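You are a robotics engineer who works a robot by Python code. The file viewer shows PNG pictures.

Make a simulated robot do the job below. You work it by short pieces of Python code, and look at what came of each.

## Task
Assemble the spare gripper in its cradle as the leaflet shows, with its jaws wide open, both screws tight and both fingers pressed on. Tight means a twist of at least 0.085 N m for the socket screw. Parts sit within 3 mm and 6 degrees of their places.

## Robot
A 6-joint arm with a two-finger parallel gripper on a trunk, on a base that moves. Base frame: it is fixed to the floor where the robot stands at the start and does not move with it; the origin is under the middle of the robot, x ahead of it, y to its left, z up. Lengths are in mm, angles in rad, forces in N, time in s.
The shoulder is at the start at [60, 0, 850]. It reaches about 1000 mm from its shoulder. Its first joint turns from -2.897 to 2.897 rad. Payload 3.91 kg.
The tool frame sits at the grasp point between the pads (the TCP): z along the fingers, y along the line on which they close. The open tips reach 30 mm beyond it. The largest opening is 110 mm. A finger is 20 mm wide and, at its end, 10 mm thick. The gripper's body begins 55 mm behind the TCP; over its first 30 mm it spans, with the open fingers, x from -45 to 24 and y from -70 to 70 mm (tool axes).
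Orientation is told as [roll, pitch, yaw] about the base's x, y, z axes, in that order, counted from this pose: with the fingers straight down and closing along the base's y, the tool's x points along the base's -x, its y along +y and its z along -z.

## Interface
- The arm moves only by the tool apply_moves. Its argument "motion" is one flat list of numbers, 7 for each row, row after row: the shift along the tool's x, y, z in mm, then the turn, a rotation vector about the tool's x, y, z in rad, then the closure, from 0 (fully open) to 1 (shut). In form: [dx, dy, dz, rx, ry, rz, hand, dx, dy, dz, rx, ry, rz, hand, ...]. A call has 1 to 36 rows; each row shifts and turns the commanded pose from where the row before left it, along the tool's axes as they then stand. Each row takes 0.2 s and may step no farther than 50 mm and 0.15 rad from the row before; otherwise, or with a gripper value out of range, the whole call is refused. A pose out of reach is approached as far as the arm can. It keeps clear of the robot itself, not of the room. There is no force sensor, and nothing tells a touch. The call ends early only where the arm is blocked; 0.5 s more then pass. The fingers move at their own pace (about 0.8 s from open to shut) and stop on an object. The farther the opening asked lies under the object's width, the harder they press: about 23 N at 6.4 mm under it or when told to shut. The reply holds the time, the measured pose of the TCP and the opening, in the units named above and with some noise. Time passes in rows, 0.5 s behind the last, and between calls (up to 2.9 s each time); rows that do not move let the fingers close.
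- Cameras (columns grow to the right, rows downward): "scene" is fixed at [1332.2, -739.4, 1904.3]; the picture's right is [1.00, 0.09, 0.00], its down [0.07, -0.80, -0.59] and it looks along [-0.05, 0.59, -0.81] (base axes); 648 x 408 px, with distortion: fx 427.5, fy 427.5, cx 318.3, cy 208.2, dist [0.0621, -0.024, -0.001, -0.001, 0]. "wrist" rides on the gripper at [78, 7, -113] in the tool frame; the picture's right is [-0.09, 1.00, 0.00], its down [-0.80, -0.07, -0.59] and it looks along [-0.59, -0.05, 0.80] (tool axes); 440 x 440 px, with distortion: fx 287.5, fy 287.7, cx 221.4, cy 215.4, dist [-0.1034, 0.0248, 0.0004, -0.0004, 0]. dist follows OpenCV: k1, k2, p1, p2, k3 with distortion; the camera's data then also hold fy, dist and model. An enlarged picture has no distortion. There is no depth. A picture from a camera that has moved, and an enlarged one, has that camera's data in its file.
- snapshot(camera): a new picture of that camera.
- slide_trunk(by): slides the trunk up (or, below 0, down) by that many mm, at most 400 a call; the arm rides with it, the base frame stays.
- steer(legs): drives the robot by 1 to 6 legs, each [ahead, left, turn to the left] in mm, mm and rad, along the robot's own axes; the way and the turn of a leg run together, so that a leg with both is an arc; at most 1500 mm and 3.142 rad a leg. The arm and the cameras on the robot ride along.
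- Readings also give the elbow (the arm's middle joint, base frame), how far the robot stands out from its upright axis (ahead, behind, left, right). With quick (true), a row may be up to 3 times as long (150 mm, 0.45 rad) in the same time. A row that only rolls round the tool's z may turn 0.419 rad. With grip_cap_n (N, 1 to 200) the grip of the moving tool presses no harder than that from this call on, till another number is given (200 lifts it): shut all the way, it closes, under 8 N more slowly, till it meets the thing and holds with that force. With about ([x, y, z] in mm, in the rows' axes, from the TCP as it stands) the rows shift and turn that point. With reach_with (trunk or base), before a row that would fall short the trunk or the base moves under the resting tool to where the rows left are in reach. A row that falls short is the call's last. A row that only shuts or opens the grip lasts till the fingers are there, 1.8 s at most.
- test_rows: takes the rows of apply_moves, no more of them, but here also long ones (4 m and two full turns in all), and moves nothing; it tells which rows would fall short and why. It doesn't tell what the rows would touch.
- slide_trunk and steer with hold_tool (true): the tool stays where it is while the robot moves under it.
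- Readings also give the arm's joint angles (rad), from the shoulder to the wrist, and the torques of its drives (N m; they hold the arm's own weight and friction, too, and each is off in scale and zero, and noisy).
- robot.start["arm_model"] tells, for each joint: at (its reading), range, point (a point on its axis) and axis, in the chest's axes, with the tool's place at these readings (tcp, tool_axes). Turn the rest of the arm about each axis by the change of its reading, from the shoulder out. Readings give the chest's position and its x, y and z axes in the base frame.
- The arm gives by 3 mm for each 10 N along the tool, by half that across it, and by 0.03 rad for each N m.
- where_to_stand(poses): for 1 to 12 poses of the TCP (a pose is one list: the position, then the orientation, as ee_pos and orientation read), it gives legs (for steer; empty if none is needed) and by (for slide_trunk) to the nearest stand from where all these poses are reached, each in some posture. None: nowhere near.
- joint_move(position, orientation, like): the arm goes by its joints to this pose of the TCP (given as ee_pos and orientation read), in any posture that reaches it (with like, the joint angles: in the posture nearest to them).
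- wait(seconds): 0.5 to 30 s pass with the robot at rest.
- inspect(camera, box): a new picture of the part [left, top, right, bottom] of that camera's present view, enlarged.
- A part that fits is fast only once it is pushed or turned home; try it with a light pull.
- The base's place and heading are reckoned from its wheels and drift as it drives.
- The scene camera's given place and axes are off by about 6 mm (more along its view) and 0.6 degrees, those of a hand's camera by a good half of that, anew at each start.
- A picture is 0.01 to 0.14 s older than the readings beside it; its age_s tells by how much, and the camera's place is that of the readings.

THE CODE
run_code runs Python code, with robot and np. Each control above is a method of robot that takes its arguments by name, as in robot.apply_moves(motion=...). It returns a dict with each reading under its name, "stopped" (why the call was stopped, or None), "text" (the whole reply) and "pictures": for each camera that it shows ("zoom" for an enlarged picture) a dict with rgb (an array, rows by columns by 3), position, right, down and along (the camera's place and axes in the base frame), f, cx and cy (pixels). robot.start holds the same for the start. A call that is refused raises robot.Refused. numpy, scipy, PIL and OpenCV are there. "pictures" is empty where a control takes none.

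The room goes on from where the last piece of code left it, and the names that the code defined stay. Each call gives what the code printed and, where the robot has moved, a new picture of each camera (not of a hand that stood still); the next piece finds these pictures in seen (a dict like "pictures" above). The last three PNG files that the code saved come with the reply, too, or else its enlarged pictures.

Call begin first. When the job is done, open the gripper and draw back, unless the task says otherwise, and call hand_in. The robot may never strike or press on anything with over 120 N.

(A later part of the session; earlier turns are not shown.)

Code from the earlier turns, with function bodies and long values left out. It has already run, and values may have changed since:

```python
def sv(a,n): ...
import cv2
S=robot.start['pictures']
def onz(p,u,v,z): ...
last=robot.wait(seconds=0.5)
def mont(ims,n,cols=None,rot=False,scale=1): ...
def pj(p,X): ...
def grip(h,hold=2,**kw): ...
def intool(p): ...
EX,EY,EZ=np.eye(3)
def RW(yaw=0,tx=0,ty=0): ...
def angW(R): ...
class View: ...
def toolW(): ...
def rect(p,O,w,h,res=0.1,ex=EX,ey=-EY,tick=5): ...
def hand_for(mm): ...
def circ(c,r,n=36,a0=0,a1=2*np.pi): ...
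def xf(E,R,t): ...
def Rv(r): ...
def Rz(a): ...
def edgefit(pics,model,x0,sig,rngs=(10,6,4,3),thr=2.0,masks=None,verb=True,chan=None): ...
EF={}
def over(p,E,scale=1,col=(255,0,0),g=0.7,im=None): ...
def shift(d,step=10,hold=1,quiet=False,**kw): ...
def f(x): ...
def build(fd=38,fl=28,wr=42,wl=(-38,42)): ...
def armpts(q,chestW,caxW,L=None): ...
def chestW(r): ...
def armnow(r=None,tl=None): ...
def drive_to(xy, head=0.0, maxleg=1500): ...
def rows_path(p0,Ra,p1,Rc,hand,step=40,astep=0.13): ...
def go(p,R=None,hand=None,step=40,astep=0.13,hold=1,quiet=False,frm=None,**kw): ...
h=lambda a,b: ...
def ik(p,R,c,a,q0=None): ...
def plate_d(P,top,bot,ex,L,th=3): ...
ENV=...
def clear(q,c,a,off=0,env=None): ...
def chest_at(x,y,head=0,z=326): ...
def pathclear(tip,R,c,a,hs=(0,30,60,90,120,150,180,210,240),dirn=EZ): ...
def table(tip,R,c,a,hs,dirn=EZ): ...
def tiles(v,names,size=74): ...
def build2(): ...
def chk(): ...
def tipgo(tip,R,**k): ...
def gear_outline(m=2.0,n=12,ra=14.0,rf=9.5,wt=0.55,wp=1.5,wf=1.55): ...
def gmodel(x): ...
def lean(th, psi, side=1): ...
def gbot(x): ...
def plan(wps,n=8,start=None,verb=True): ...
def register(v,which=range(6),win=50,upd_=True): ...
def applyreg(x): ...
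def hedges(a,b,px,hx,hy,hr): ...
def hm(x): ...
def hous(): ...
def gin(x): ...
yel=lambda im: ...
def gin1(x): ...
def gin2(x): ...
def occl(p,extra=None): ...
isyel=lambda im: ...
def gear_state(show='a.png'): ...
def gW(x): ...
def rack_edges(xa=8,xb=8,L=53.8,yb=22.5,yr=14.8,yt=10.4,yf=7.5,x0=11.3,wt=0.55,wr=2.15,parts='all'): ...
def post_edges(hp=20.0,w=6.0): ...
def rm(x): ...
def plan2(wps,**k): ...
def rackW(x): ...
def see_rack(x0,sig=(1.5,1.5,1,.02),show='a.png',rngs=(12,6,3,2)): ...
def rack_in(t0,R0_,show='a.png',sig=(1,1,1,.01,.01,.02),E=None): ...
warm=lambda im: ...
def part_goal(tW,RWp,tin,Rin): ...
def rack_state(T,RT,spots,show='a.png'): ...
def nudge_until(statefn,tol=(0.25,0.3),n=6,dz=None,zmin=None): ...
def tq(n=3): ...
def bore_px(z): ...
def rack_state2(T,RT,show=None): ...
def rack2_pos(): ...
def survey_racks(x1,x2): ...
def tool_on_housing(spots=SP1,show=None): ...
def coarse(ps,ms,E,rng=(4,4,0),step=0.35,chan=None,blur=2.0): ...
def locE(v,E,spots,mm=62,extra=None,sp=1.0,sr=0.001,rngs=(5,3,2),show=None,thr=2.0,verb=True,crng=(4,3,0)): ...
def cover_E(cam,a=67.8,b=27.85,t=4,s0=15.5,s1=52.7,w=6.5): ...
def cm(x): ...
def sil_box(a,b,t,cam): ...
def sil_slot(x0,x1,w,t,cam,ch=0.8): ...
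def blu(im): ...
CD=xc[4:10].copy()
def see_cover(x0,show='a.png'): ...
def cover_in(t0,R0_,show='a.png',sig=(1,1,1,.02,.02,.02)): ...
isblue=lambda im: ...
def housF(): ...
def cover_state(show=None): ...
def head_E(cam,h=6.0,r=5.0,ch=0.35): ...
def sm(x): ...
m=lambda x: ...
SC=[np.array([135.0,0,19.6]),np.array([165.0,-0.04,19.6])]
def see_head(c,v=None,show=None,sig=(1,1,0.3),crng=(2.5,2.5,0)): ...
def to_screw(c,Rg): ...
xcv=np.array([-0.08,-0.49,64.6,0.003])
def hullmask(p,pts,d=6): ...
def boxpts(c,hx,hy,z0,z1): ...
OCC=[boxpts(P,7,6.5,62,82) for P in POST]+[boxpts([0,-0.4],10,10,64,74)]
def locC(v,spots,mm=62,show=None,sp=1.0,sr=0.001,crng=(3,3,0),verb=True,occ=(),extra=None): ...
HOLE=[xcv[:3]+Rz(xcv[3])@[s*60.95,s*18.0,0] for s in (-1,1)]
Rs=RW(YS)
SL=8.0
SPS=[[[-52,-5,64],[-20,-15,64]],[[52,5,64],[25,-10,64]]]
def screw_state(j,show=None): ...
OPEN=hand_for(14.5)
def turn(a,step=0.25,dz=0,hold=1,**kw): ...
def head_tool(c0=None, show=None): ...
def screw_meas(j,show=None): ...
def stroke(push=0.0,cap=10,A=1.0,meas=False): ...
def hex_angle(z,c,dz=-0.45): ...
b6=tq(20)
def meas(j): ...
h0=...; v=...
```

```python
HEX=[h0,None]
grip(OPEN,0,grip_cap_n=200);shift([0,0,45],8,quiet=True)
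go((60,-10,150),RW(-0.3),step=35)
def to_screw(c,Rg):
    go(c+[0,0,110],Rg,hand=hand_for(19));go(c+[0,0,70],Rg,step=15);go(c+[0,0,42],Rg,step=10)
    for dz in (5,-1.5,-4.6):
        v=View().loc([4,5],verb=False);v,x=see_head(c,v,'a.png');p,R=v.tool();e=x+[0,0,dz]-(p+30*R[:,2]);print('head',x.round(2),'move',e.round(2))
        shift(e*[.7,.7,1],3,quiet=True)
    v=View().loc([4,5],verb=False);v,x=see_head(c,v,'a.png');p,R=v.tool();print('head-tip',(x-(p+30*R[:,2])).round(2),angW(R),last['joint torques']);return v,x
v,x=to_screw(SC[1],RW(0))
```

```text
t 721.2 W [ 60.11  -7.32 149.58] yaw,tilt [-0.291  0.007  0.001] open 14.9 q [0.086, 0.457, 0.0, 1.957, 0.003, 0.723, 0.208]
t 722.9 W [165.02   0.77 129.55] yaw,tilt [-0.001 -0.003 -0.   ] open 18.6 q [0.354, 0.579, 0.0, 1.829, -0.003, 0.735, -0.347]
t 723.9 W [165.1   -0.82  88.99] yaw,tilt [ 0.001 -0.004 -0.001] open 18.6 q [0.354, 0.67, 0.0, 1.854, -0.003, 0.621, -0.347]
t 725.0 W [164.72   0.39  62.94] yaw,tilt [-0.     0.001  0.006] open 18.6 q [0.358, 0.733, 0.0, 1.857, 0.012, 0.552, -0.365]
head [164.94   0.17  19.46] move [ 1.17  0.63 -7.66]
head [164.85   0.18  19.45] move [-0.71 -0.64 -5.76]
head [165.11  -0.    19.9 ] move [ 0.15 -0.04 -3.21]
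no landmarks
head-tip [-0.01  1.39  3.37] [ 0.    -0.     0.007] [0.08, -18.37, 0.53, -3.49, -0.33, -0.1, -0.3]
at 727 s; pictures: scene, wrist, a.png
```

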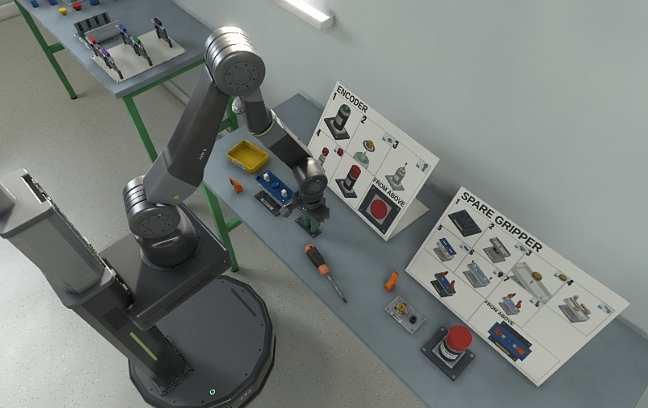

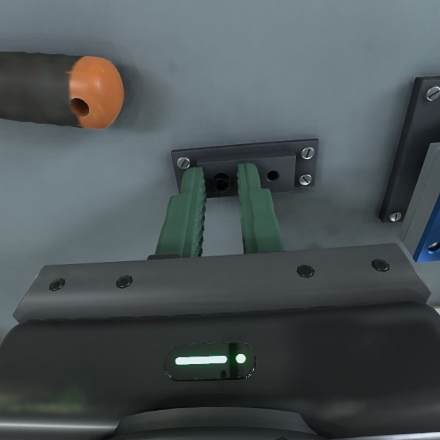

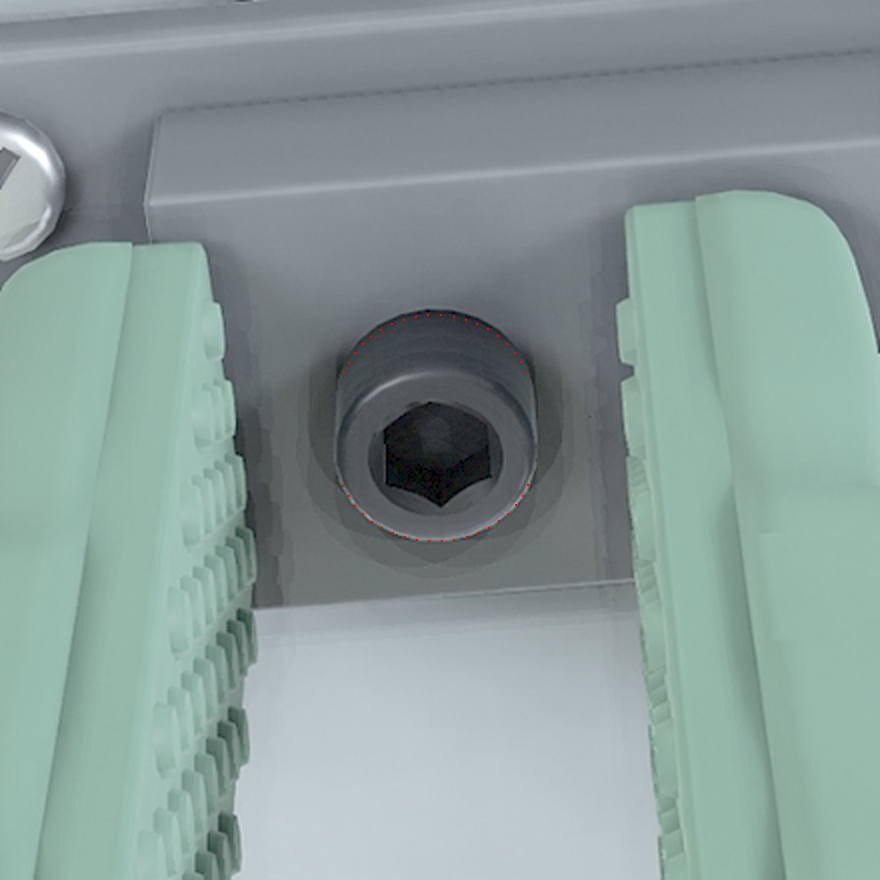

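```python
def visible(w,X,m=8):
    a,b=pj(w,X)[0]
    if not(m<a<440-m and m<b<245-(a-220)*0.06): return False
    h=last['opening']/2;wt=intool(S['wrist'])
    for s in (-1,1):
        P=np.array([[i,s*y_,z_] for i in (-10,10) for y_,z_ in ((h,30),(h+10,30),(h,-55),(h+16,-55))])
        if cv2.pointPolygonTest(cv2.convexHull(pj(wt,P).astype(np.float32)),(float(a),float(b)),True)>-5: return False
    return True
v=View().loc([4,5]);v,x=see_head(SC[1],v,sig=(.3,.3,.1));p,R=v.tool();print(x,(x-(p+30*R[:,2])).round(2))
hin=R.T@(x-p);hin[1]=0;Rin=R.T.copy()
grip(1,5,grip_cap_n=200);print(last['opening'])
for i in range(3):
    shift([0,0,4],2,quiet=True);print(last['joint torques'])
shift([0,0,30],10)
x,z=head_tool(hin,'a.png');print(hin,x);hin=x;stip=hin+Rin@[0,0,-6.2-SL]
```

```text
loc [4] shift [ 0.087 -0.51  -0.268] [-0.225 -0.058  0.038] rms 0.0
[165.446   0.184  19.636] [-0.07  1.1   3.43]
8.5
[-0.36, -18.07, 0.69, -3.72, -0.43, 0.05, -0.18]
[0.32, -17.99, 0.43, -3.43, -0.33, 0.04, -0.2]
[-0.79, -17.56, 0.11, -3.87, -0.45, 0.11, -0.11]
t 732.3 W [164.8    0.46  87.51] yaw,tilt [ 0.     0.008 -0.   ] open 8.5 q [0.358, 0.67, 0.0, 1.855, 0.005, 0.611, -0.358]
    ee [164.4   0.3  89.8] tq [-0.83, -16.42, 0.21, -5.05, -0.46, 0.1, -0.15]
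[-1.099  0.    26.574] [-0.838 -0.19  26.566]
at 732 s; pictures: scene, wrist, a.png
```

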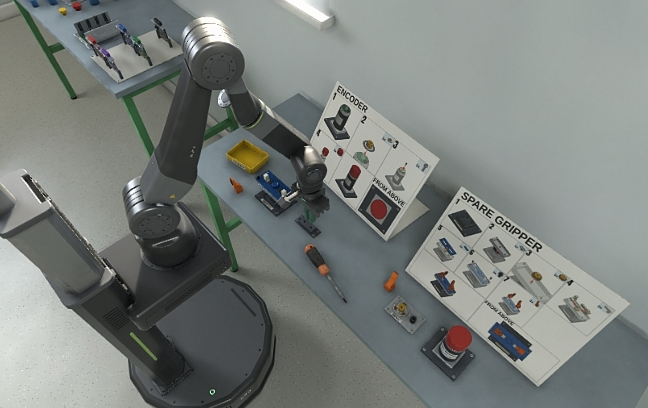

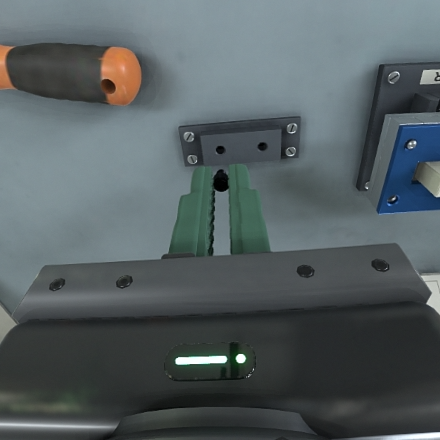

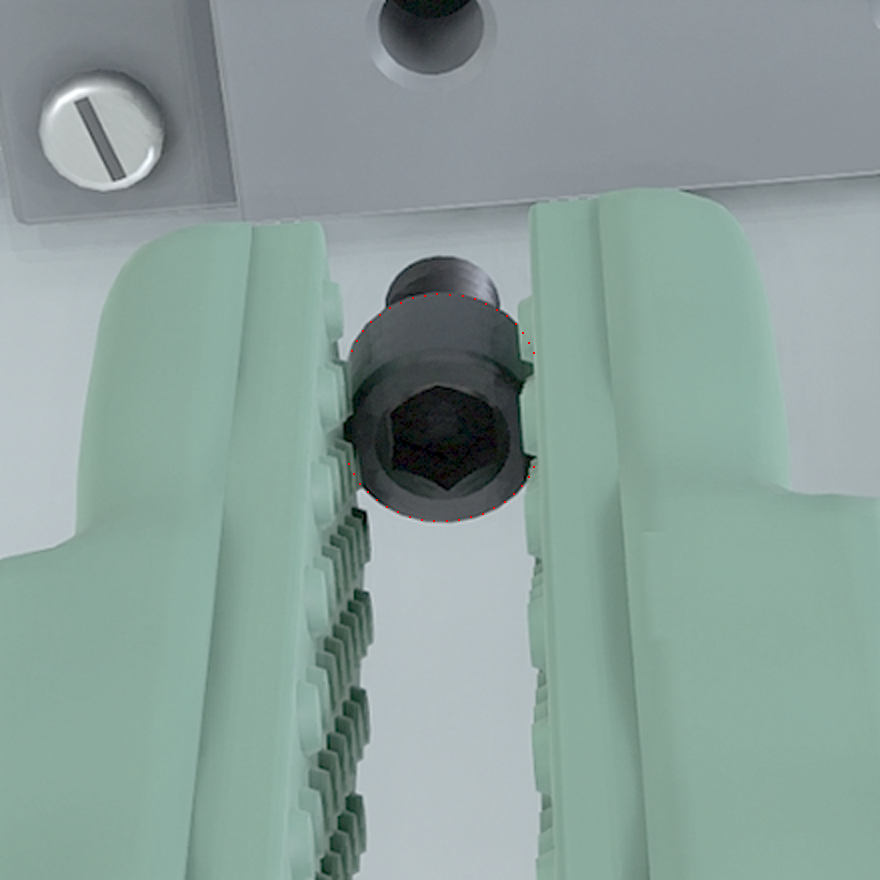

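```python
hin=np.array([-0.6,-0.17,26.15]);stip=hin+Rin@[0,0,-6.2-SL]
shift([0,0,70],25,quiet=True);go(HOLE[1]+[0,0,55]-Rs@stip,Rs,step=30);go(HOLE[1]+[0,0,20]-Rs@stip,Rs,step=10)
SPS[1]=[[52,3,64],[22,0,64]]
def screw_state(j,show=None):
    v=View();locC(v,SPS[j],show=show,mm=70);p,R=v.tool();e=p+R@stip-HOLE[j];print('tip-hole',e.round(2),'axis',(R@Rin@EZ).round(4),'yaw',angW(R)[0].round(3));return v,e,e,angW(R)
v,e,em,a=screw_state(1,'a.png')
```

```text
t 735.8 W [ 59.93  17.44 161.54] yaw,tilt [-0.645 -0.003 -0.003] open 8.5 q [0.082, 0.473, 0.0, 1.873, -0.002, 0.801, 0.569]
t 737.3 W [ 60.99  18.17 123.95] yaw,tilt [-0.655  0.001  0.007] open 8.5 q [0.082, 0.557, 0.0, 1.899, 0.009, 0.686, 0.569]
locC shift [-2.12 -1.56  1.88] [ 0.2 -0.4  4.8] rms 0.46 n 272 sd [0.19 0.17 0.1 ]
tip-hole [-1.86 -0.46 20.91] axis [0.    0.003 1.   ] yaw -0.65
at 737 s; pictures: scene, wrist, a.png
```

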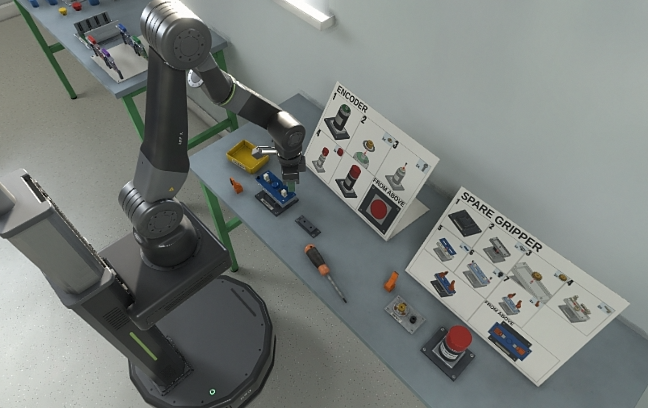

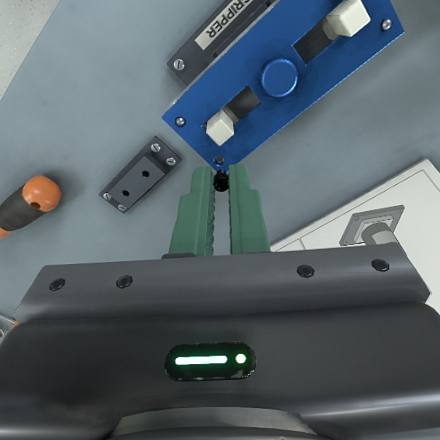

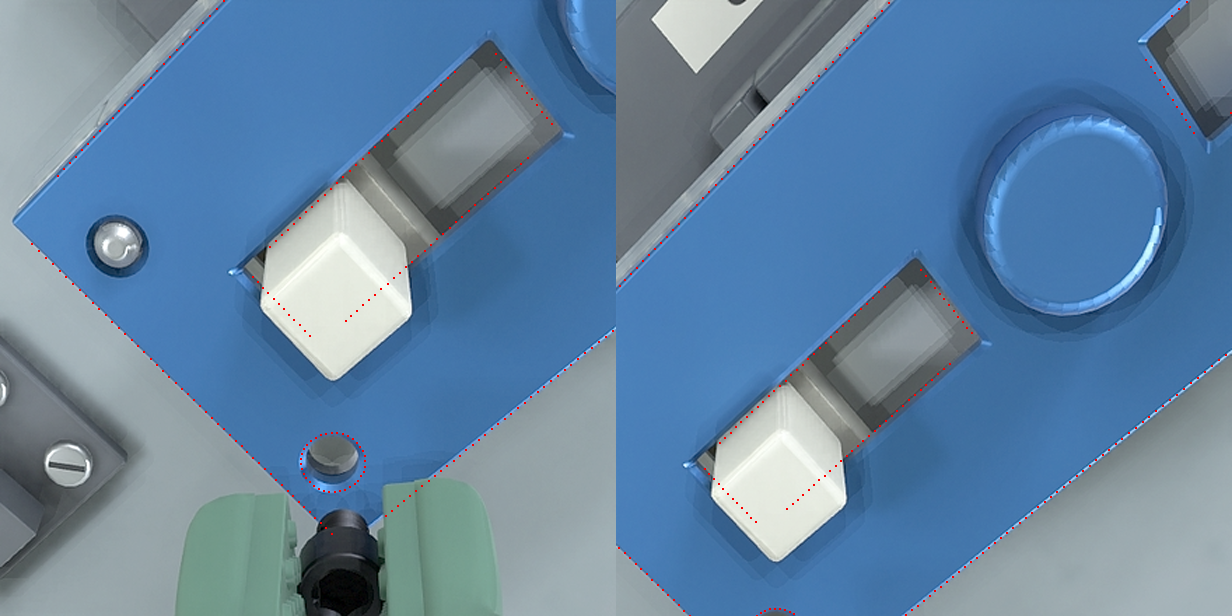

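```python
def locC(v,spots,mm=62,show=None,sp=1.0,sr=0.001,crng=(3,3,0),verb=True,occ=(),extra=None,sy=0.015):
    E=xf(cover_E(Rz(-xcv[3])@(v.o-xcv[:3]),*CD),Rz(xcv[3]),xcv[:3]);c=np.mean(np.array(spots,float),0)
    ps=[v.zoom(s,mm=mm) for s in spots];ms=[occl(p,extra) for p in ps];o=v.o.copy()
    for p,m_ in zip(ps,ms):
        for b in list(OCC)+list(occ): m_&=hullmask(p,b)
    d0=coarse(ps,ms,E,crng,chan=blu)
    def m(x): return xf(xf(E,np.eye(3),-c),Rv(x[3:]),c+x[:3])
    x=edgefit(ps,m,np.r_[d0,0,0,0],[sp]*3+[sr,sr,sy],rngs=(7,5,3,2),masks=ms,verb=False,chan=blu,thr=3)
    Ri=Rv(x[3:]).T;v.o=Ri@(o-c-x[:3])+c;v.R=Ri@v.R;v.ps=[v.pic(p) for p in ps];v.dx=x
    if show: mont([over(p,np.vstack([E]+[circ(h_,4.0) for h_ in HOLE]),1.4) for p in v.ps],show)
    if verb: print('locC shift',-x[:3].round(2),(-1000*x[3:]).round(1),'rms',round(EF['rms'],2),'n',EF['n'],'sd',EF['sd'][:3].round(2))
    return v
v,e,em,a=screw_state(1)
shift([-e[0]*.8,-e[1]*.7,-11],4,quiet=True);v,e,em,a=screw_state(1)
shift([-e[0]*.7,-e[1]*.7,4-e[2]],4,quiet=True)
v,e,em,a=nudge_until(lambda:screw_state(1,'a.png'),tol=(0.3,0.3),zmin=1.2,n=7)
```

```text
locC shift [-2.3  -1.35  1.98] [ 0.6  0.5 10.5] rms 0.29 n 274 sd [0.03 0.02 0.08]
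tip-hole [-1.97 -0.32 20.97] axis [0.001 0.003 1.   ] yaw -0.644
locC shift [-2.1  -2.24  1.55] [ 0.7  0.4 10.4] rms 0.28 n 266 sd [0.04 0.02 0.08]
tip-hole [-0.05  0.04  9.79] axis [-0.001  0.004  1.   ] yaw -0.644
locC shift [-2.2  -0.67  1.91] [0.8 0.5 8.9] rms 0.3 n 256 sd [0.03 0.02 0.07]
tip-hole [-0.26 -0.12  3.55] axis [-0.     0.003  1.   ] yaw -0.644
at 739 s; pictures: scene, wrist, a.png
```

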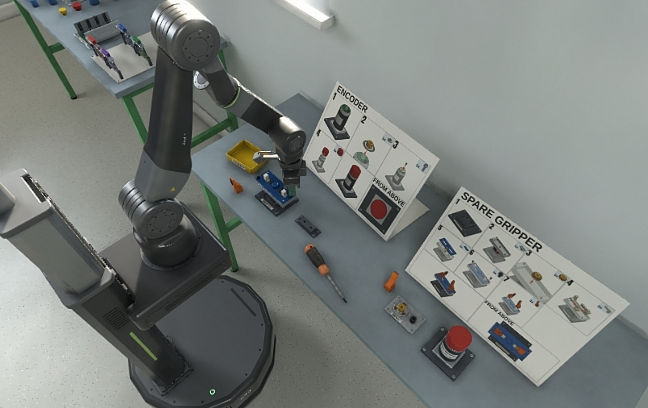

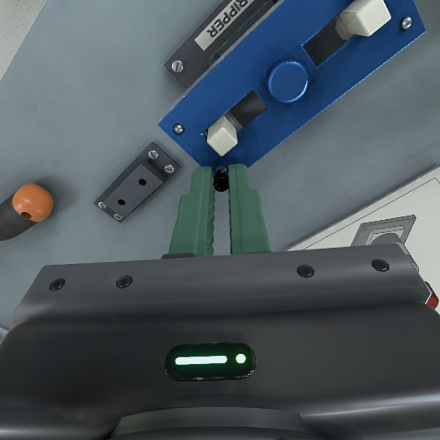

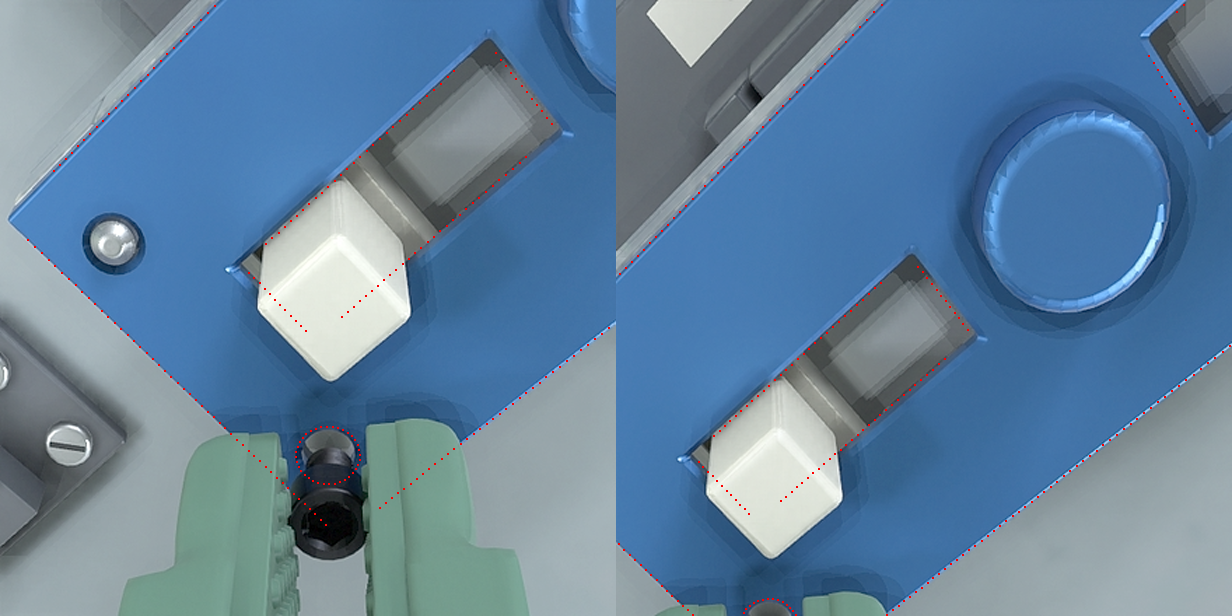

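```python
def screw_state(j,show=None):
    v=View().loc([0,4,5],sp=1.5);p0,_=v.tool();locC(v,SPS[j],show=show,mm=70,sp=0.4,crng=(1,1,0));p,R=v.tool();e=p+R@stip-HOLE[j];print('tip-hole',e.round(2),'by landmarks',(p0+R@stip-HOLE[j]).round(2),'yaw',angW(R)[0].round(3));return v,e,e,angW(R)
v,e,em,a=screw_state(1);z=v.zoom(HOLE[1]+[0,0,3]);mont([over(z,np.vstack([circ(HOLE[1],4.05),circ(HOLE[1]-[0,0,4],3.2)]),2)],'a.png')
```

```text
loc [0, 4, 5] shift [-1.187 -0.171  0.161] [ 0.056  0.32  -0.119] rms 0.12
locC shift [-0.96 -0.49  1.69] [0.8 0.6 9.2] rms 0.3 n 258 sd [0.03 0.02 0.07]
tip-hole [-0.25 -0.1   3.48] by landmarks [0.83 0.22 1.79] yaw -0.644
at 739 s; pictures: a.png
```

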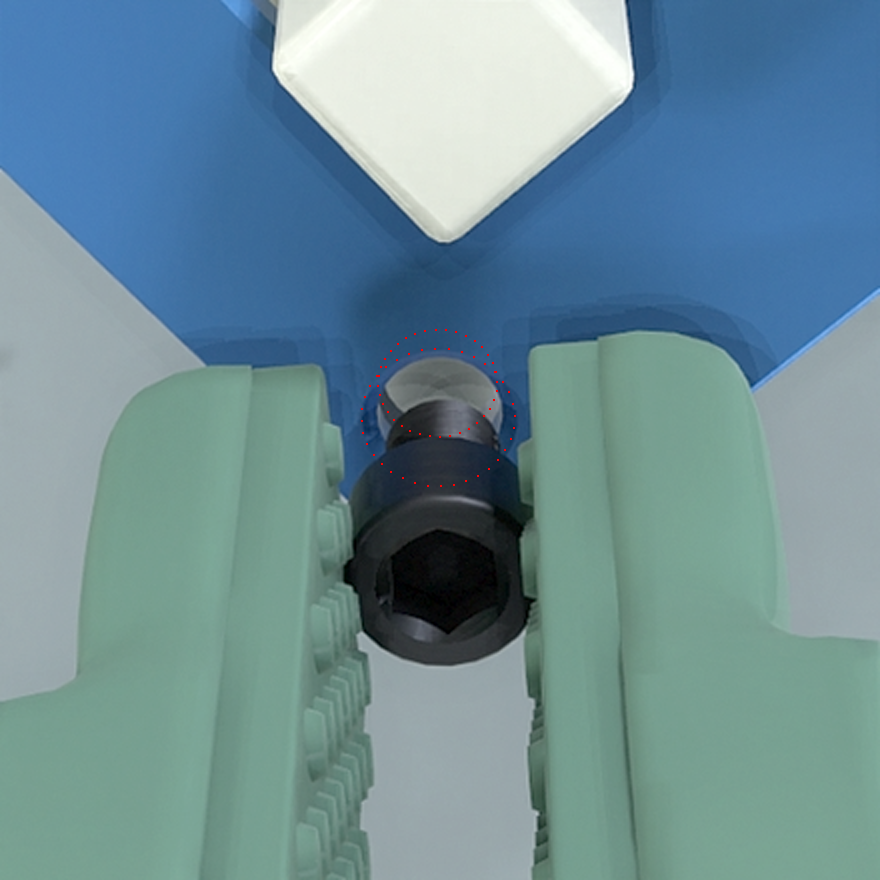

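```python
def locC(v,spots,mm=62,show=None,sp=1.0,sz=None,sr=0.001,crng=(3,3,0),verb=True,occ=(),extra=None,sy=0.015):
    E=xf(cover_E(Rz(-xcv[3])@(v.o-xcv[:3]),*CD),Rz(xcv[3]),xcv[:3]);c=np.mean(np.array(spots,float),0)
    ps=[v.zoom(s,mm=mm) for s in spots];ms=[occl(p,extra) for p in ps];o=v.o.copy()
    for p,m_ in zip(ps,ms):
        for b in list(OCC)+list(occ): m_&=hullmask(p,b)
    d0=coarse(ps,ms,E,crng,chan=blu)
    def m(x): return xf(xf(E,np.eye(3),-c),Rv(x[3:]),c+x[:3])
    x=edgefit(ps,m,np.r_[d0,0,0,0],[sp,sp,sp if sz is None else sz,sr,sr,sy],rngs=(7,5,3,2),masks=ms,verb=False,chan=blu,thr=3)
    Ri=Rv(x[3:]).T;v.o=Ri@(o-c-x[:3])+c;v.R=Ri@v.R;v.ps=[v.pic(p) for p in ps];v.dx=x
    if show: mont([over(p,np.vstack([E]+[circ(h_,4.0) for h_ in HOLE]),1.4) for p in v.ps],show)
    if verb: print('locC shift',-x[:3].round(2),(-1000*x[3:]).round(1),'rms',round(EF['rms'],2),'n',EF['n'])
    return v
def screw_state(j,show=None):
    v=View().loc([0,4,5],sp=1.5,verb=False);p0,_=v.tool();locC(v,SPS[j],show=show,mm=70,sp=0.6,sz=0,sr=0,crng=(1,1,0));p,R=v.tool();e=p+R@stip-HOLE[j];print('tip-hole',e.round(2),'by landmarks',(p0+R@stip-HOLE[j]).round(2),'yaw',angW(R)[0].round(3));return v,e,e,angW(R)
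v,e,em,a=nudge_until(lambda:screw_state(1,'a.png'),tol=(0.3,0.3),zmin=1.0,n=7)
tq0=tq(4);print(tq0)
for i in range(7):
    shift([-0.3*e[0],-0.3*e[1],-1.4],2,quiet=True);t_=tq(3);print((t_-tq0).round(2))
    v,e,em,a=screw_state(1)
    if t_[1]-tq0[1]>0.8 or e[2]<-7.5: break
x,z=head_tool(hin,'b.png');print(x,hin)
```

```text
locC shift [-0.29 -0.18 -0.  ] [-0.  -0.  -0.4] rms 0.64 n 238
tip-hole [ 0.58 -0.01  1.79] by landmarks [0.86 0.18 1.79] yaw -0.654
locC shift [-0.23 -0.22 -0.  ] [-0.  -0.  -3.2] rms 0.63 n 227
tip-hole [ 0.1  -0.03  3.2 ] by landmarks [0.28 0.26 3.2 ] yaw -0.657
[ -0.29  -15.668   0.367  -4.633  -0.472   0.013  -0.2  ]
[ 0.12  0.06 -0.06  0.04 -0.01  0.01 -0.01]
locC shift [-0.22 -0.3  -0.  ] [-0.  -0.  -1.7] rms 0.62 n 234
tip-hole [-0.42  0.13  1.79] by landmarks [-0.23  0.47  1.79] yaw -0.655
[ 0.01  0.03 -0.11  0.17 -0.03 -0.02  0.04]
locC shift [-0.2  -0.26 -0.  ] [-0.  -0.  -1.8] rms 0.62 n 238
tip-hole [0.47 0.26 0.21] by landmarks [0.64 0.55 0.21] yaw -0.655
[ 0.17 -0.1  -0.06  0.08 -0.   -0.01  0.01]
locC shift [-0.18 -0.24 -0.  ] [-0.  -0.  -2.9] rms 0.63 n 224
tip-hole [ 0.    0.33 -1.44] by landmarks [ 0.14  0.64 -1.44] yaw -0.656
[-0.   -0.07 -0.1   0.26 -0.01  0.03  0.02]
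locC shift [-0.24 -0.24 -0.  ] [-0.  -0.  -1.8] rms 0.64 n 235
tip-hole [ 0.43  0.49 -2.54] by landmarks [ 0.64  0.78 -2.54] yaw -0.655
[-0.24 -0.17  0.14 -0.02 -0.03 -0.01  0.01]
locC shift [-0.15 -1.03 -0.  ] [ -0.   -0.  -19.1] rms 0.65 n 231
tip-hole [ 0.28 -0.81 -4.1 ] by landmarks [ 0.14  0.67 -4.1 ] yaw -0.672
[-0.38  0.45  0.08  0.84  0.14  0.08  0.03]
locC shift [-0.33 -0.5  -0.  ] [ -0.   -0.  -11.5] rms 0.68 n 229
tip-hole [ 0.43 -0.47 -5.2 ] by landmarks [ 0.57  0.3  -5.2 ] yaw -0.664
[-0.56  1.34  0.04  1.15  0.46  0.15 -0.01]
locC shift [-0.3  -0.51 -0.  ] [ -0.   -0.  -11.8] rms 0.67 n 231
tip-hole [ 0.42 -0.47 -5.22] by landmarks [ 0.54  0.32 -5.22] yaw -0.664
[-0.619 -0.184 26.145] [-0.6  -0.17 26.15]
at 752 s; pictures: scene, wrist, a.png, b.png
```

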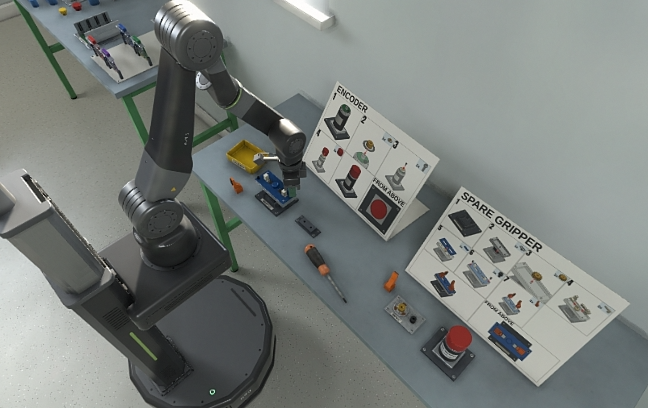

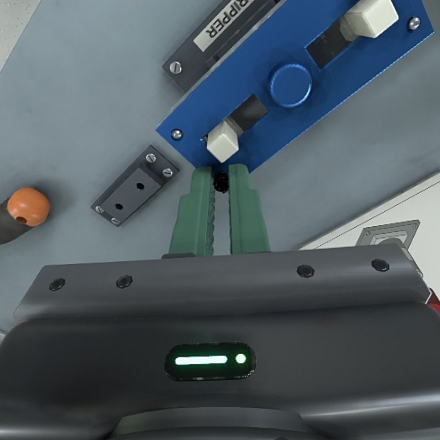

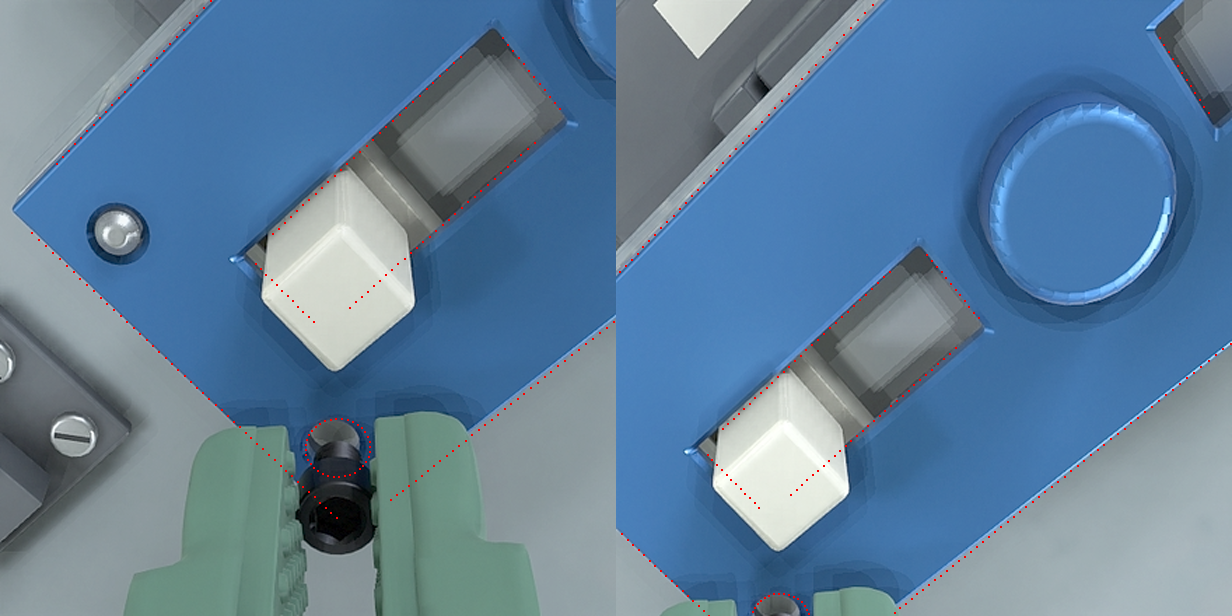

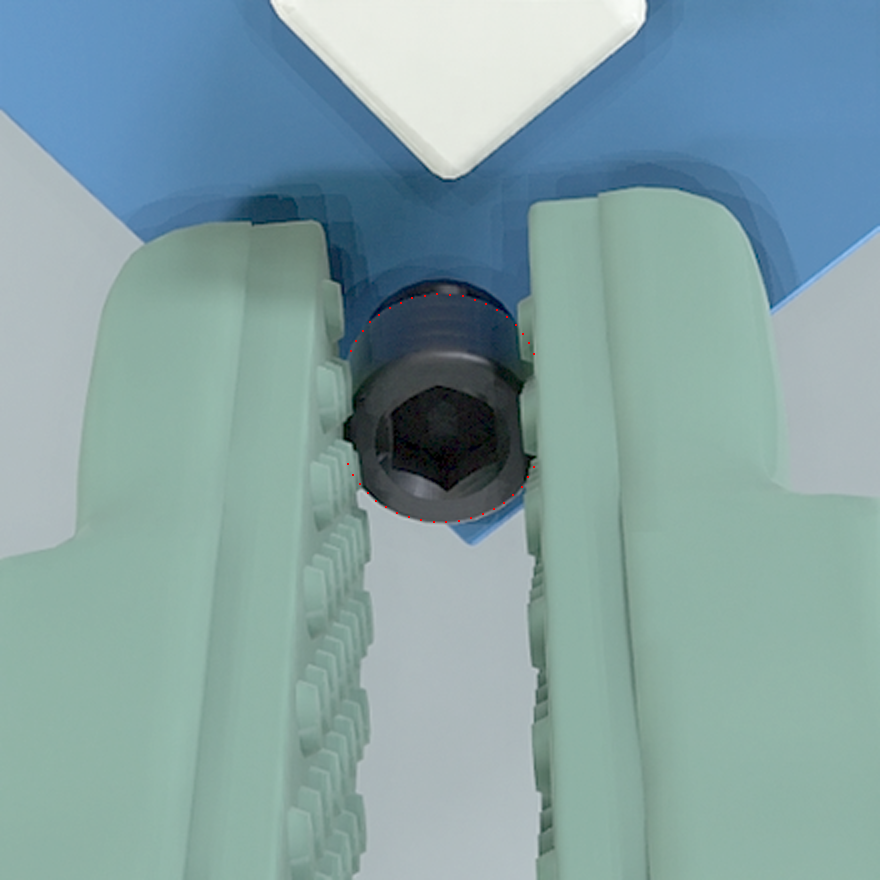

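```python
def screw_meas(j,show=None):
    v=View().loc([0,1] if j==0 else [0,4,5],sp=1.5,verb=False);locC(v,SPS[j][:1],sp=0.6,sz=0,sr=0,crng=(0.7,0.7,0),verb=False)
    z=v.zoom(HOLE[j]+[0,0,7]);E=head_E(v.o-HOLE[j],6.2,4.8);ms=[occl(z)]
    c=HOLE[j]+[0,0,8];d0=coarse([z],ms,xf(E,np.eye(3),c),(0.4,0.4,3.2),step=0.2);m=lambda x:xf(E,np.eye(3),x)
    x=edgefit([z],m,c+d0,[.1,.1,1],rngs=(5,3,2),masks=ms,thr=1,verb=False);p,R=v.tool();tp=p+30*R[:,2]
    print('head above cover',round(x[2]-6.2-HOLE[j][2],2),'| tips-hole',(tp-HOLE[j]).round(2),'yaw',angW(R).round(3))
    v.z=z;v.im=over(z,m(x),1,g=0.5)
    return v,x,tp-HOLE[j]
turn(0.5);grip(OPEN,2);turn(-0.5)
v,x,e,h0=meas(1);ims=[v.im]
shift([-e[0]*.8,-e[1]*.8,np.clip(2.8-e[2],-1.5,1.5)],2,quiet=True);v,x,e,h0=meas(1)
for i in range(7):
    t_,o=stroke(1.3);print(i,o,t_.round(2))
    if i in (0,3,6): v,x,e,h0=meas(1);ims.append(v.im)
mont(ims,'a.png',2)
```

```text
head above cover 2.98 | tips-hole [-1.22 -0.63  3.19] yaw [-0.651 -0.003  0.   ]
    hex [23.7   0.63]
head above cover 3.06 | tips-hole [-0.44 -0.57  2.83] yaw [-0.651 -0.003  0.001]
    hex [24.59  0.56]
0 9.1 [ -1.53 -14.56   0.55  -3.16  -0.12   0.01  -0.14]
head above cover 2.84 | tips-hole [-0.42 -0.34  2.36] yaw [-0.655 -0.001  0.004]
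    hex [-28.64   0.6 ]
1 8.7 [ -1.44 -14.88   0.29  -4.33  -0.19   0.18  -0.23]
2 9.0 [ -1.69 -15.6    0.18  -4.01  -0.11  -0.07  -0.21]
3 9.3 [ -0.45 -15.84   0.19  -4.45  -0.58  -0.38  -0.17]
head above cover 2.26 | tips-hole [ 0.28 -0.12  3.08] yaw [-0.661 -0.001  0.001]
    hex [-22.4    0.61]
4 9.1 [ -1.06 -14.86   0.34  -4.38  -0.34  -0.01  -0.26]
5 9.2 [ -1.37 -14.78   0.34  -4.2   -0.25   0.15  -0.27]
6 9.2 [  0.77 -15.15   0.48  -4.98  -0.55  -0.25  -0.19]
head above cover 1.9 | tips-hole [-0.65 -0.3   2.91] yaw [-0.655 -0.002  0.003]
    hex [-19.22   0.64]
at 800 s; pictures: scene, wrist, a.png
```

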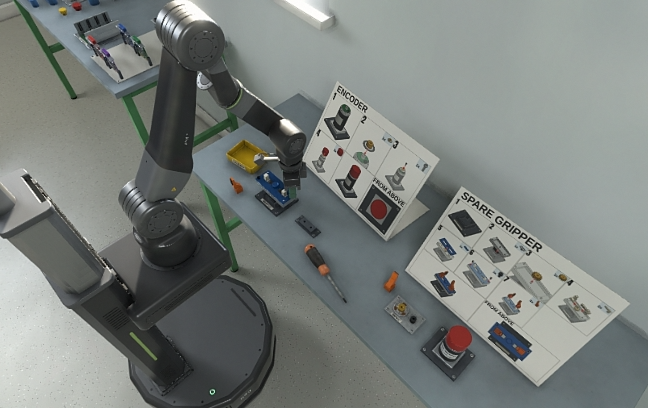

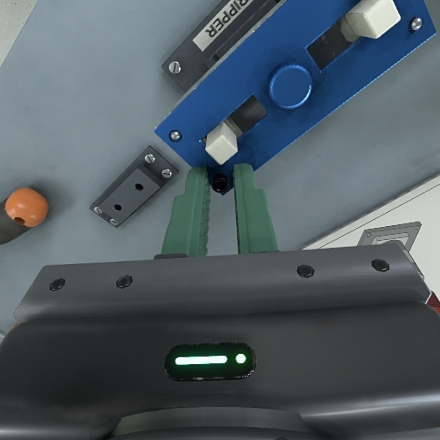

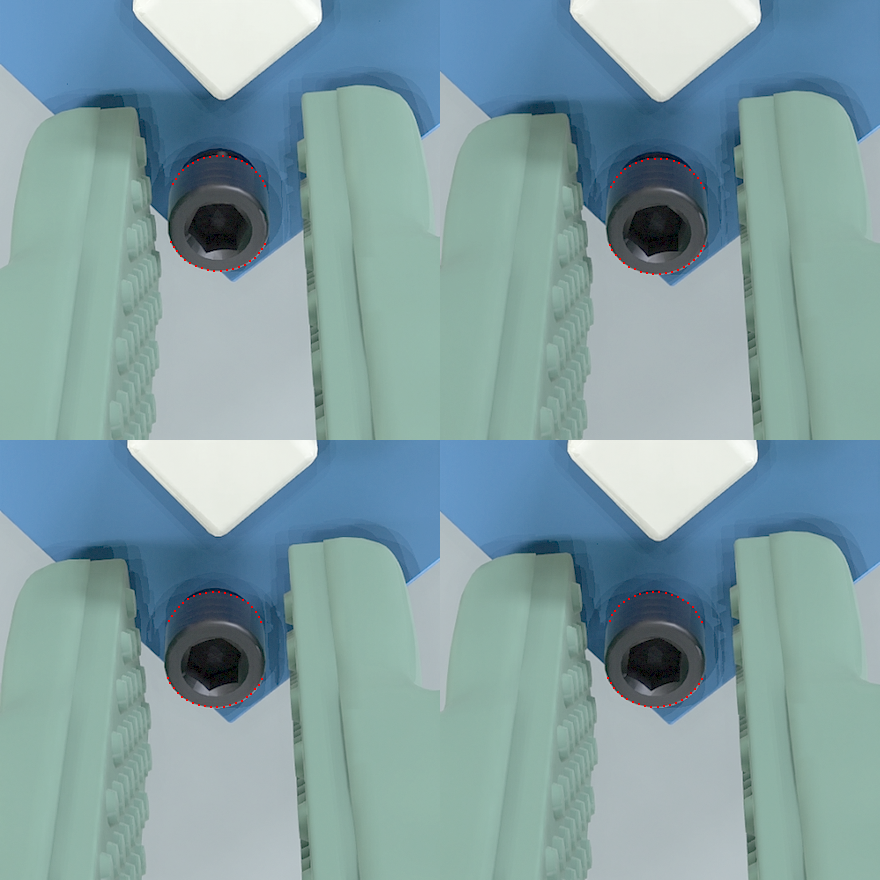

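```python
shift([0.2,0.1,-1.2],2,quiet=True)
for i in range(14):
    t_,o=stroke(0,A=1.0);print(i,o,t_.round(2))
    if i%5==4: v,x,e,h0=meas(1)
v,x,e,h0=meas(1)
for i in range(10):
    t_,o=stroke(0,A=0.7);print(i,o,t_.round(2))
    v,x,e,h_=meas(1);dh=(h0-h_+10)%60-10;print('    turned',round(dh,1));h0=h_
    if dh<12: break
HEX[1]=h0;sv(v.im,'a.png')
```

```text
0 9.3 [ -1.29 -16.27   0.56  -4.64  -0.35  -0.18  -0.18]
1 9.2 [ -1.47 -15.47   0.41  -4.41  -0.13   0.03  -0.17]
2 9.1 [ -0.84 -16.21   0.47  -5.4   -0.49  -0.58  -0.19]
3 9.0 [  0.1  -17.53   0.14  -6.14  -0.74  -0.61  -0.16]
4 9.0 [ -1.04 -16.71   0.52  -4.69  -0.39  -0.17  -0.13]
head above cover 1.13 | tips-hole [-0.21 -0.77  0.86] yaw [-0.666 -0.003  0.007]
    hex [-16.39   0.69]
5 9.2 [ -0.97 -16.78   0.49  -4.06  -0.37   0.02  -0.19]
6 9.2 [ -0.61 -15.77   0.51  -4.7   -0.63  -0.24  -0.17]
7 9.3 [  1.58 -16.49   0.32  -4.71  -0.76   0.01  -0.15]
8 9.5 [  0.44 -16.78   0.46  -3.97  -0.45   0.08  -0.14]
9 9.2 [  0.6  -14.61   0.17  -3.38  -0.42   0.33  -0.12]
head above cover 0.23 | tips-hole [ 0.35 -0.84  2.31] yaw [-0.654 -0.005  0.003]
    hex [-9.51  0.64]
10 9.4 [ -0.94 -16.94   0.34  -4.33  -0.55   0.25  -0.23]
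11 9.3 [  0.37 -16.25   0.33  -4.33  -0.72   0.11  -0.24]
12 9.3 [  0.01 -15.77   0.3   -4.43  -0.48  -0.06  -0.27]
13 8.7 [  0.15 -16.54   0.28  -4.34  -0.55   0.21  -0.19]
head above cover -0.16 | tips-hole [-0.44 -0.76  2.72] yaw [-0.658 -0.002  0.006]
    hex [17.65  0.61]
0 8.6 [ -1.09 -16.33   0.28  -5.05  -0.29   0.06  -0.21]
head above cover -0.35 | tips-hole [-0.75 -1.03  2.65] yaw [-0.662 -0.005  0.001]
    hex [-20.86   0.63]
    turned 38.5
1 9.7 [  0.12 -15.46   0.18  -3.01  -0.34   0.35  -0.22]
head above cover -0.88 | tips-hole [-0.18 -0.7   1.53] yaw [-0.657 -0.001  0.006]
    hex [-2.78  0.55]
    turned 41.9
2 9.2 [ -1.27 -16.73   0.32  -4.75  -0.41  -0.11  -0.25]
head above cover -0.69 | tips-hole [ 0.3  -1.15  1.14] yaw [-0.666 -0.001  0.006]
    hex [19.09  0.56]
    turned 38.1
3 9.0 [ -0.3  -15.67   0.25  -3.76  -0.31   0.14  -0.24]
head above cover -0.63 | tips-hole [-0.69 -0.37  1.92] yaw [-0.662 -0.     0.004]
    hex [-20.2    0.65]
    turned 39.3
4 9.2 [  0.47 -15.91   0.    -4.95  -0.57  -0.19  -0.18]
head above cover -0.88 | tips-hole [-0.4  -0.31  0.96] yaw [-0.657 -0.004  0.004]
    hex [9.83 0.6 ]
    turned 30.0
5 9.5 [ -1.52 -15.22   0.44  -4.99  -0.29  -0.08  -0.19]
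head above cover -0.66 | tips-hole [0.45 0.03 0.74] yaw [-0.656 -0.001  0.004]
    hex [-1.06  0.6 ]
    turned 10.9
at 904 s; pictures: scene, wrist, a.png
```

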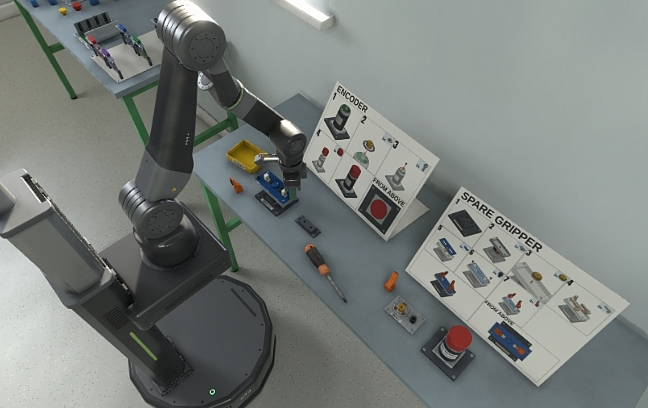

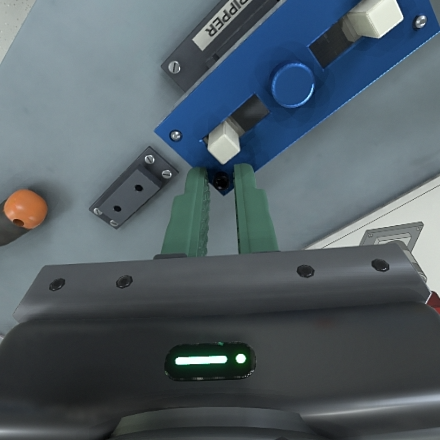

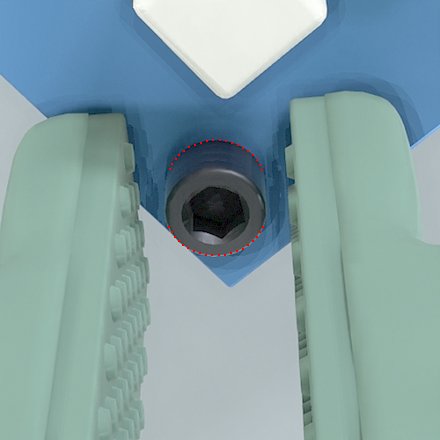

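```python
grip(OPEN,0,grip_cap_n=200);shift([0,0,50],8,quiet=True)
go((-120,100,170),RW(0),hand=hand_for(80));go((-185,200,110),RW(0,-0.3))
vk1=View();mont([vk1.w],'a.png',scale=2);chk()
```

```text
t 908.4 W [-119.32  102.08  171.17] yaw,tilt [ 0.     0.002 -0.001] open 79.9 q [-0.325, 0.588, 0.0, 1.628, -0.002, 0.922, 0.33]
t 909.8 W [-185.89  198.91  110.58] yaw,tilt [-0.001 -0.298  0.002] open 79.9 q [-0.344, 0.99, 0.0, 1.068, 0.105, 1.363, 0.312]
   clear [('body-L1', 58), ('fing-L1', 77), ('wrist-L1', 82), ('wrist-wall', 109), ('cam-L1', 132)] tq [0.38, -25.76, 0.06, -7.66, -0.57, 0.26, -0.24]
at 910 s; pictures: scene, wrist, a.png
```

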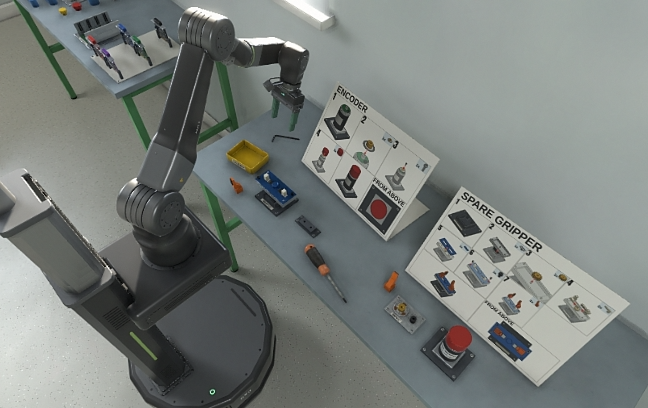

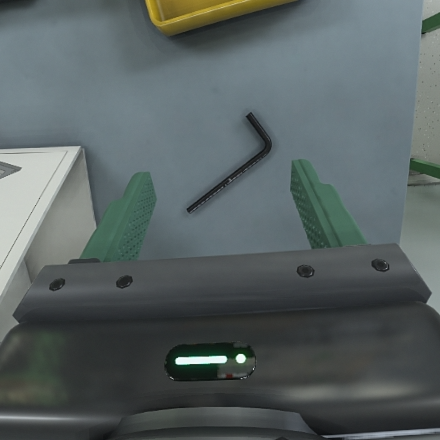

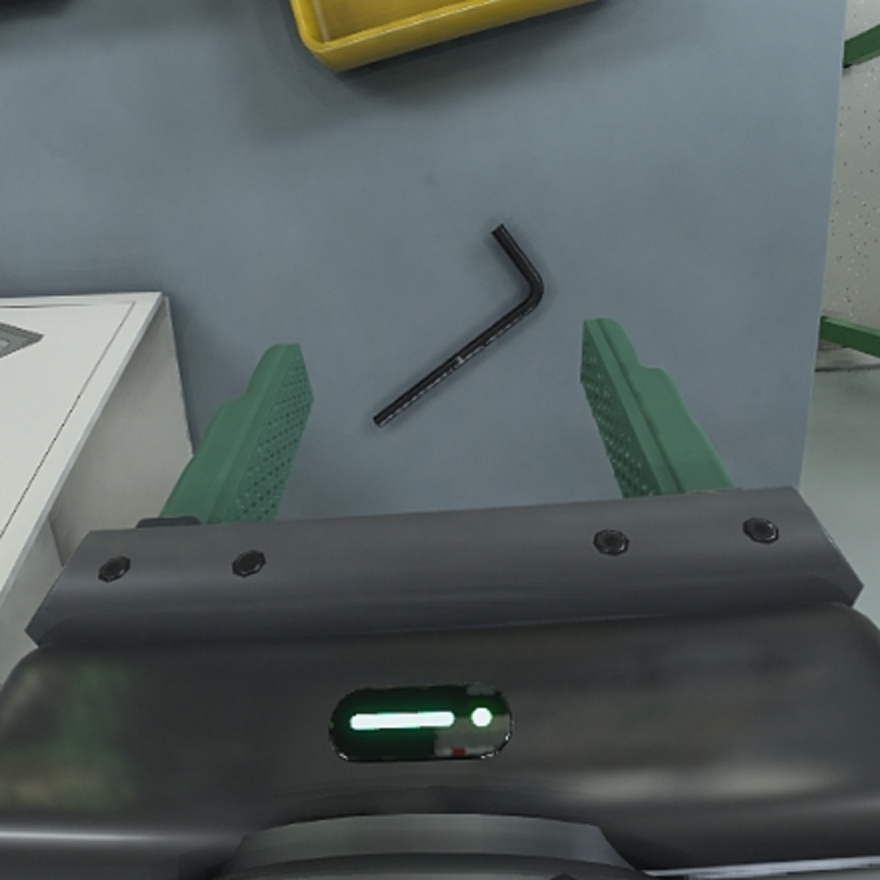

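```python
import inspect as _i
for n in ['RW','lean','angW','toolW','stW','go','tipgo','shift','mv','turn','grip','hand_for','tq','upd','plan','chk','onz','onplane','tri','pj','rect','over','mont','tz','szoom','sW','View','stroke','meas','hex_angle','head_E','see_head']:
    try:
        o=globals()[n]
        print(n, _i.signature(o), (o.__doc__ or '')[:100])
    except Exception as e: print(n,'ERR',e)
import time
print(toolW())
p=vk1.pic(); print(p.keys())
for uv in [(189,211),(271,147),(249,114)]: print(onz(p,*uv,1.5))
mont([p['rgb']],'a.png',1,scale=2)
```

```text
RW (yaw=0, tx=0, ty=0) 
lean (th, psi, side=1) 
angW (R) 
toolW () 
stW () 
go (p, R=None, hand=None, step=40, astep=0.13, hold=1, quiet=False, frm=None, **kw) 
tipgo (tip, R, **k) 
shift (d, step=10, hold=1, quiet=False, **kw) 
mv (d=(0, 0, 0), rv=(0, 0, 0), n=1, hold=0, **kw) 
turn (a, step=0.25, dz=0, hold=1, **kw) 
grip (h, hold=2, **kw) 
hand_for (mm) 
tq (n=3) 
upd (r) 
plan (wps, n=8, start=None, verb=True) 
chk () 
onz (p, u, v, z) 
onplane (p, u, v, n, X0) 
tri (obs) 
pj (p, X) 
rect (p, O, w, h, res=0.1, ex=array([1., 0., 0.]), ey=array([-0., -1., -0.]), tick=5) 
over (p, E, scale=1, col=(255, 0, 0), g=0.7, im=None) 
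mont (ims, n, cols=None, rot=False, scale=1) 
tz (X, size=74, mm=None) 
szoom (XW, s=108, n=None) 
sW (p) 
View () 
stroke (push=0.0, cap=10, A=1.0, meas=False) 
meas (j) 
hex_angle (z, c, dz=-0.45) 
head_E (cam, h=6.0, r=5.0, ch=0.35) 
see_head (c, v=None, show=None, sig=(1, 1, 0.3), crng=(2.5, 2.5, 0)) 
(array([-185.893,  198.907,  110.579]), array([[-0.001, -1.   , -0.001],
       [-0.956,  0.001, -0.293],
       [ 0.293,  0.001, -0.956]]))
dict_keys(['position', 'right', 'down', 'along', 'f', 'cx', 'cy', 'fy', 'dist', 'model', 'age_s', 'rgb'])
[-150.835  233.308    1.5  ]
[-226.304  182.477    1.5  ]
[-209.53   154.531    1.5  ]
at 910 s; pictures: a.png
```

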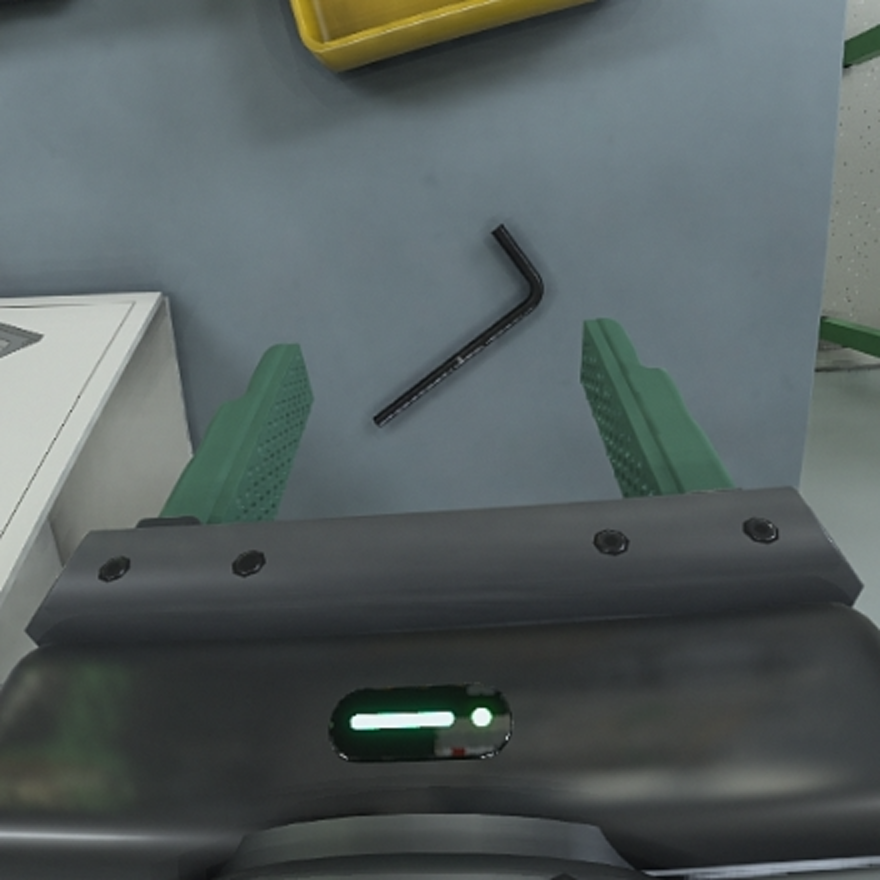

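```python
z=vk1.zoom(np.array([-190,198,2.]),mm=110)
r_=rect(z,np.array([-190,198,2.0]),110,110,res=0.125)
print(type(r_))
mont([r_],'a.png',1)
print(ENV)
u_=np.array([0.83,0.558,0]);u_/=np.linalg.norm(u_)
def RT(yaw,t):
    return Rz(yaw)@RW(0,t)
Rk=RT(2.163,-0.70); print(Rk)
tipn=toolW()[0]+30*toolW()[1][:,2]
print(plan([(np.array([-240,130,160.]),RW(0,0)),(np.array([-240,130,160.]),RW(1.1,0)),(np.array([-240,130,160.]),RW(2.163,0)),(np.array([-220,180,80.]),Rk),(np.array([-200,198,7.]),Rk)]))
```

```text
<class 'numpy.ndarray'>
{'L1': (array([353., 284., 264.]), array([343., 128.,   0.]), [-1, 0.068, 0], 420), 'L2': (array([448., 250., 264.]), array([445.,  97.,   0.]), [1, -0.01, 0], 425), 'wall': 419}
[[ 0.635  0.558  0.535]
 [ 0.427 -0.83   0.36 ]
 [ 0.644 -0.    -0.765]]
[(58.4, 'body-L1', 0.0), (160.8, 'fing-L1', 0.71), (151.3, 'cam-L1', 1.0), (127.0, 'fing-L1', 1.0), (98.4, 'fing-L1', 1.0)]
[(58.4, 'body-L1', 0.0), (160.8, 'fing-L1', 0.71), (151.3, 'cam-L1', 1.0), (127.0, 'fing-L1', 1.0), (98.4, 'fing-L1', 1.0)]
at 910 s; pictures: a.png
```

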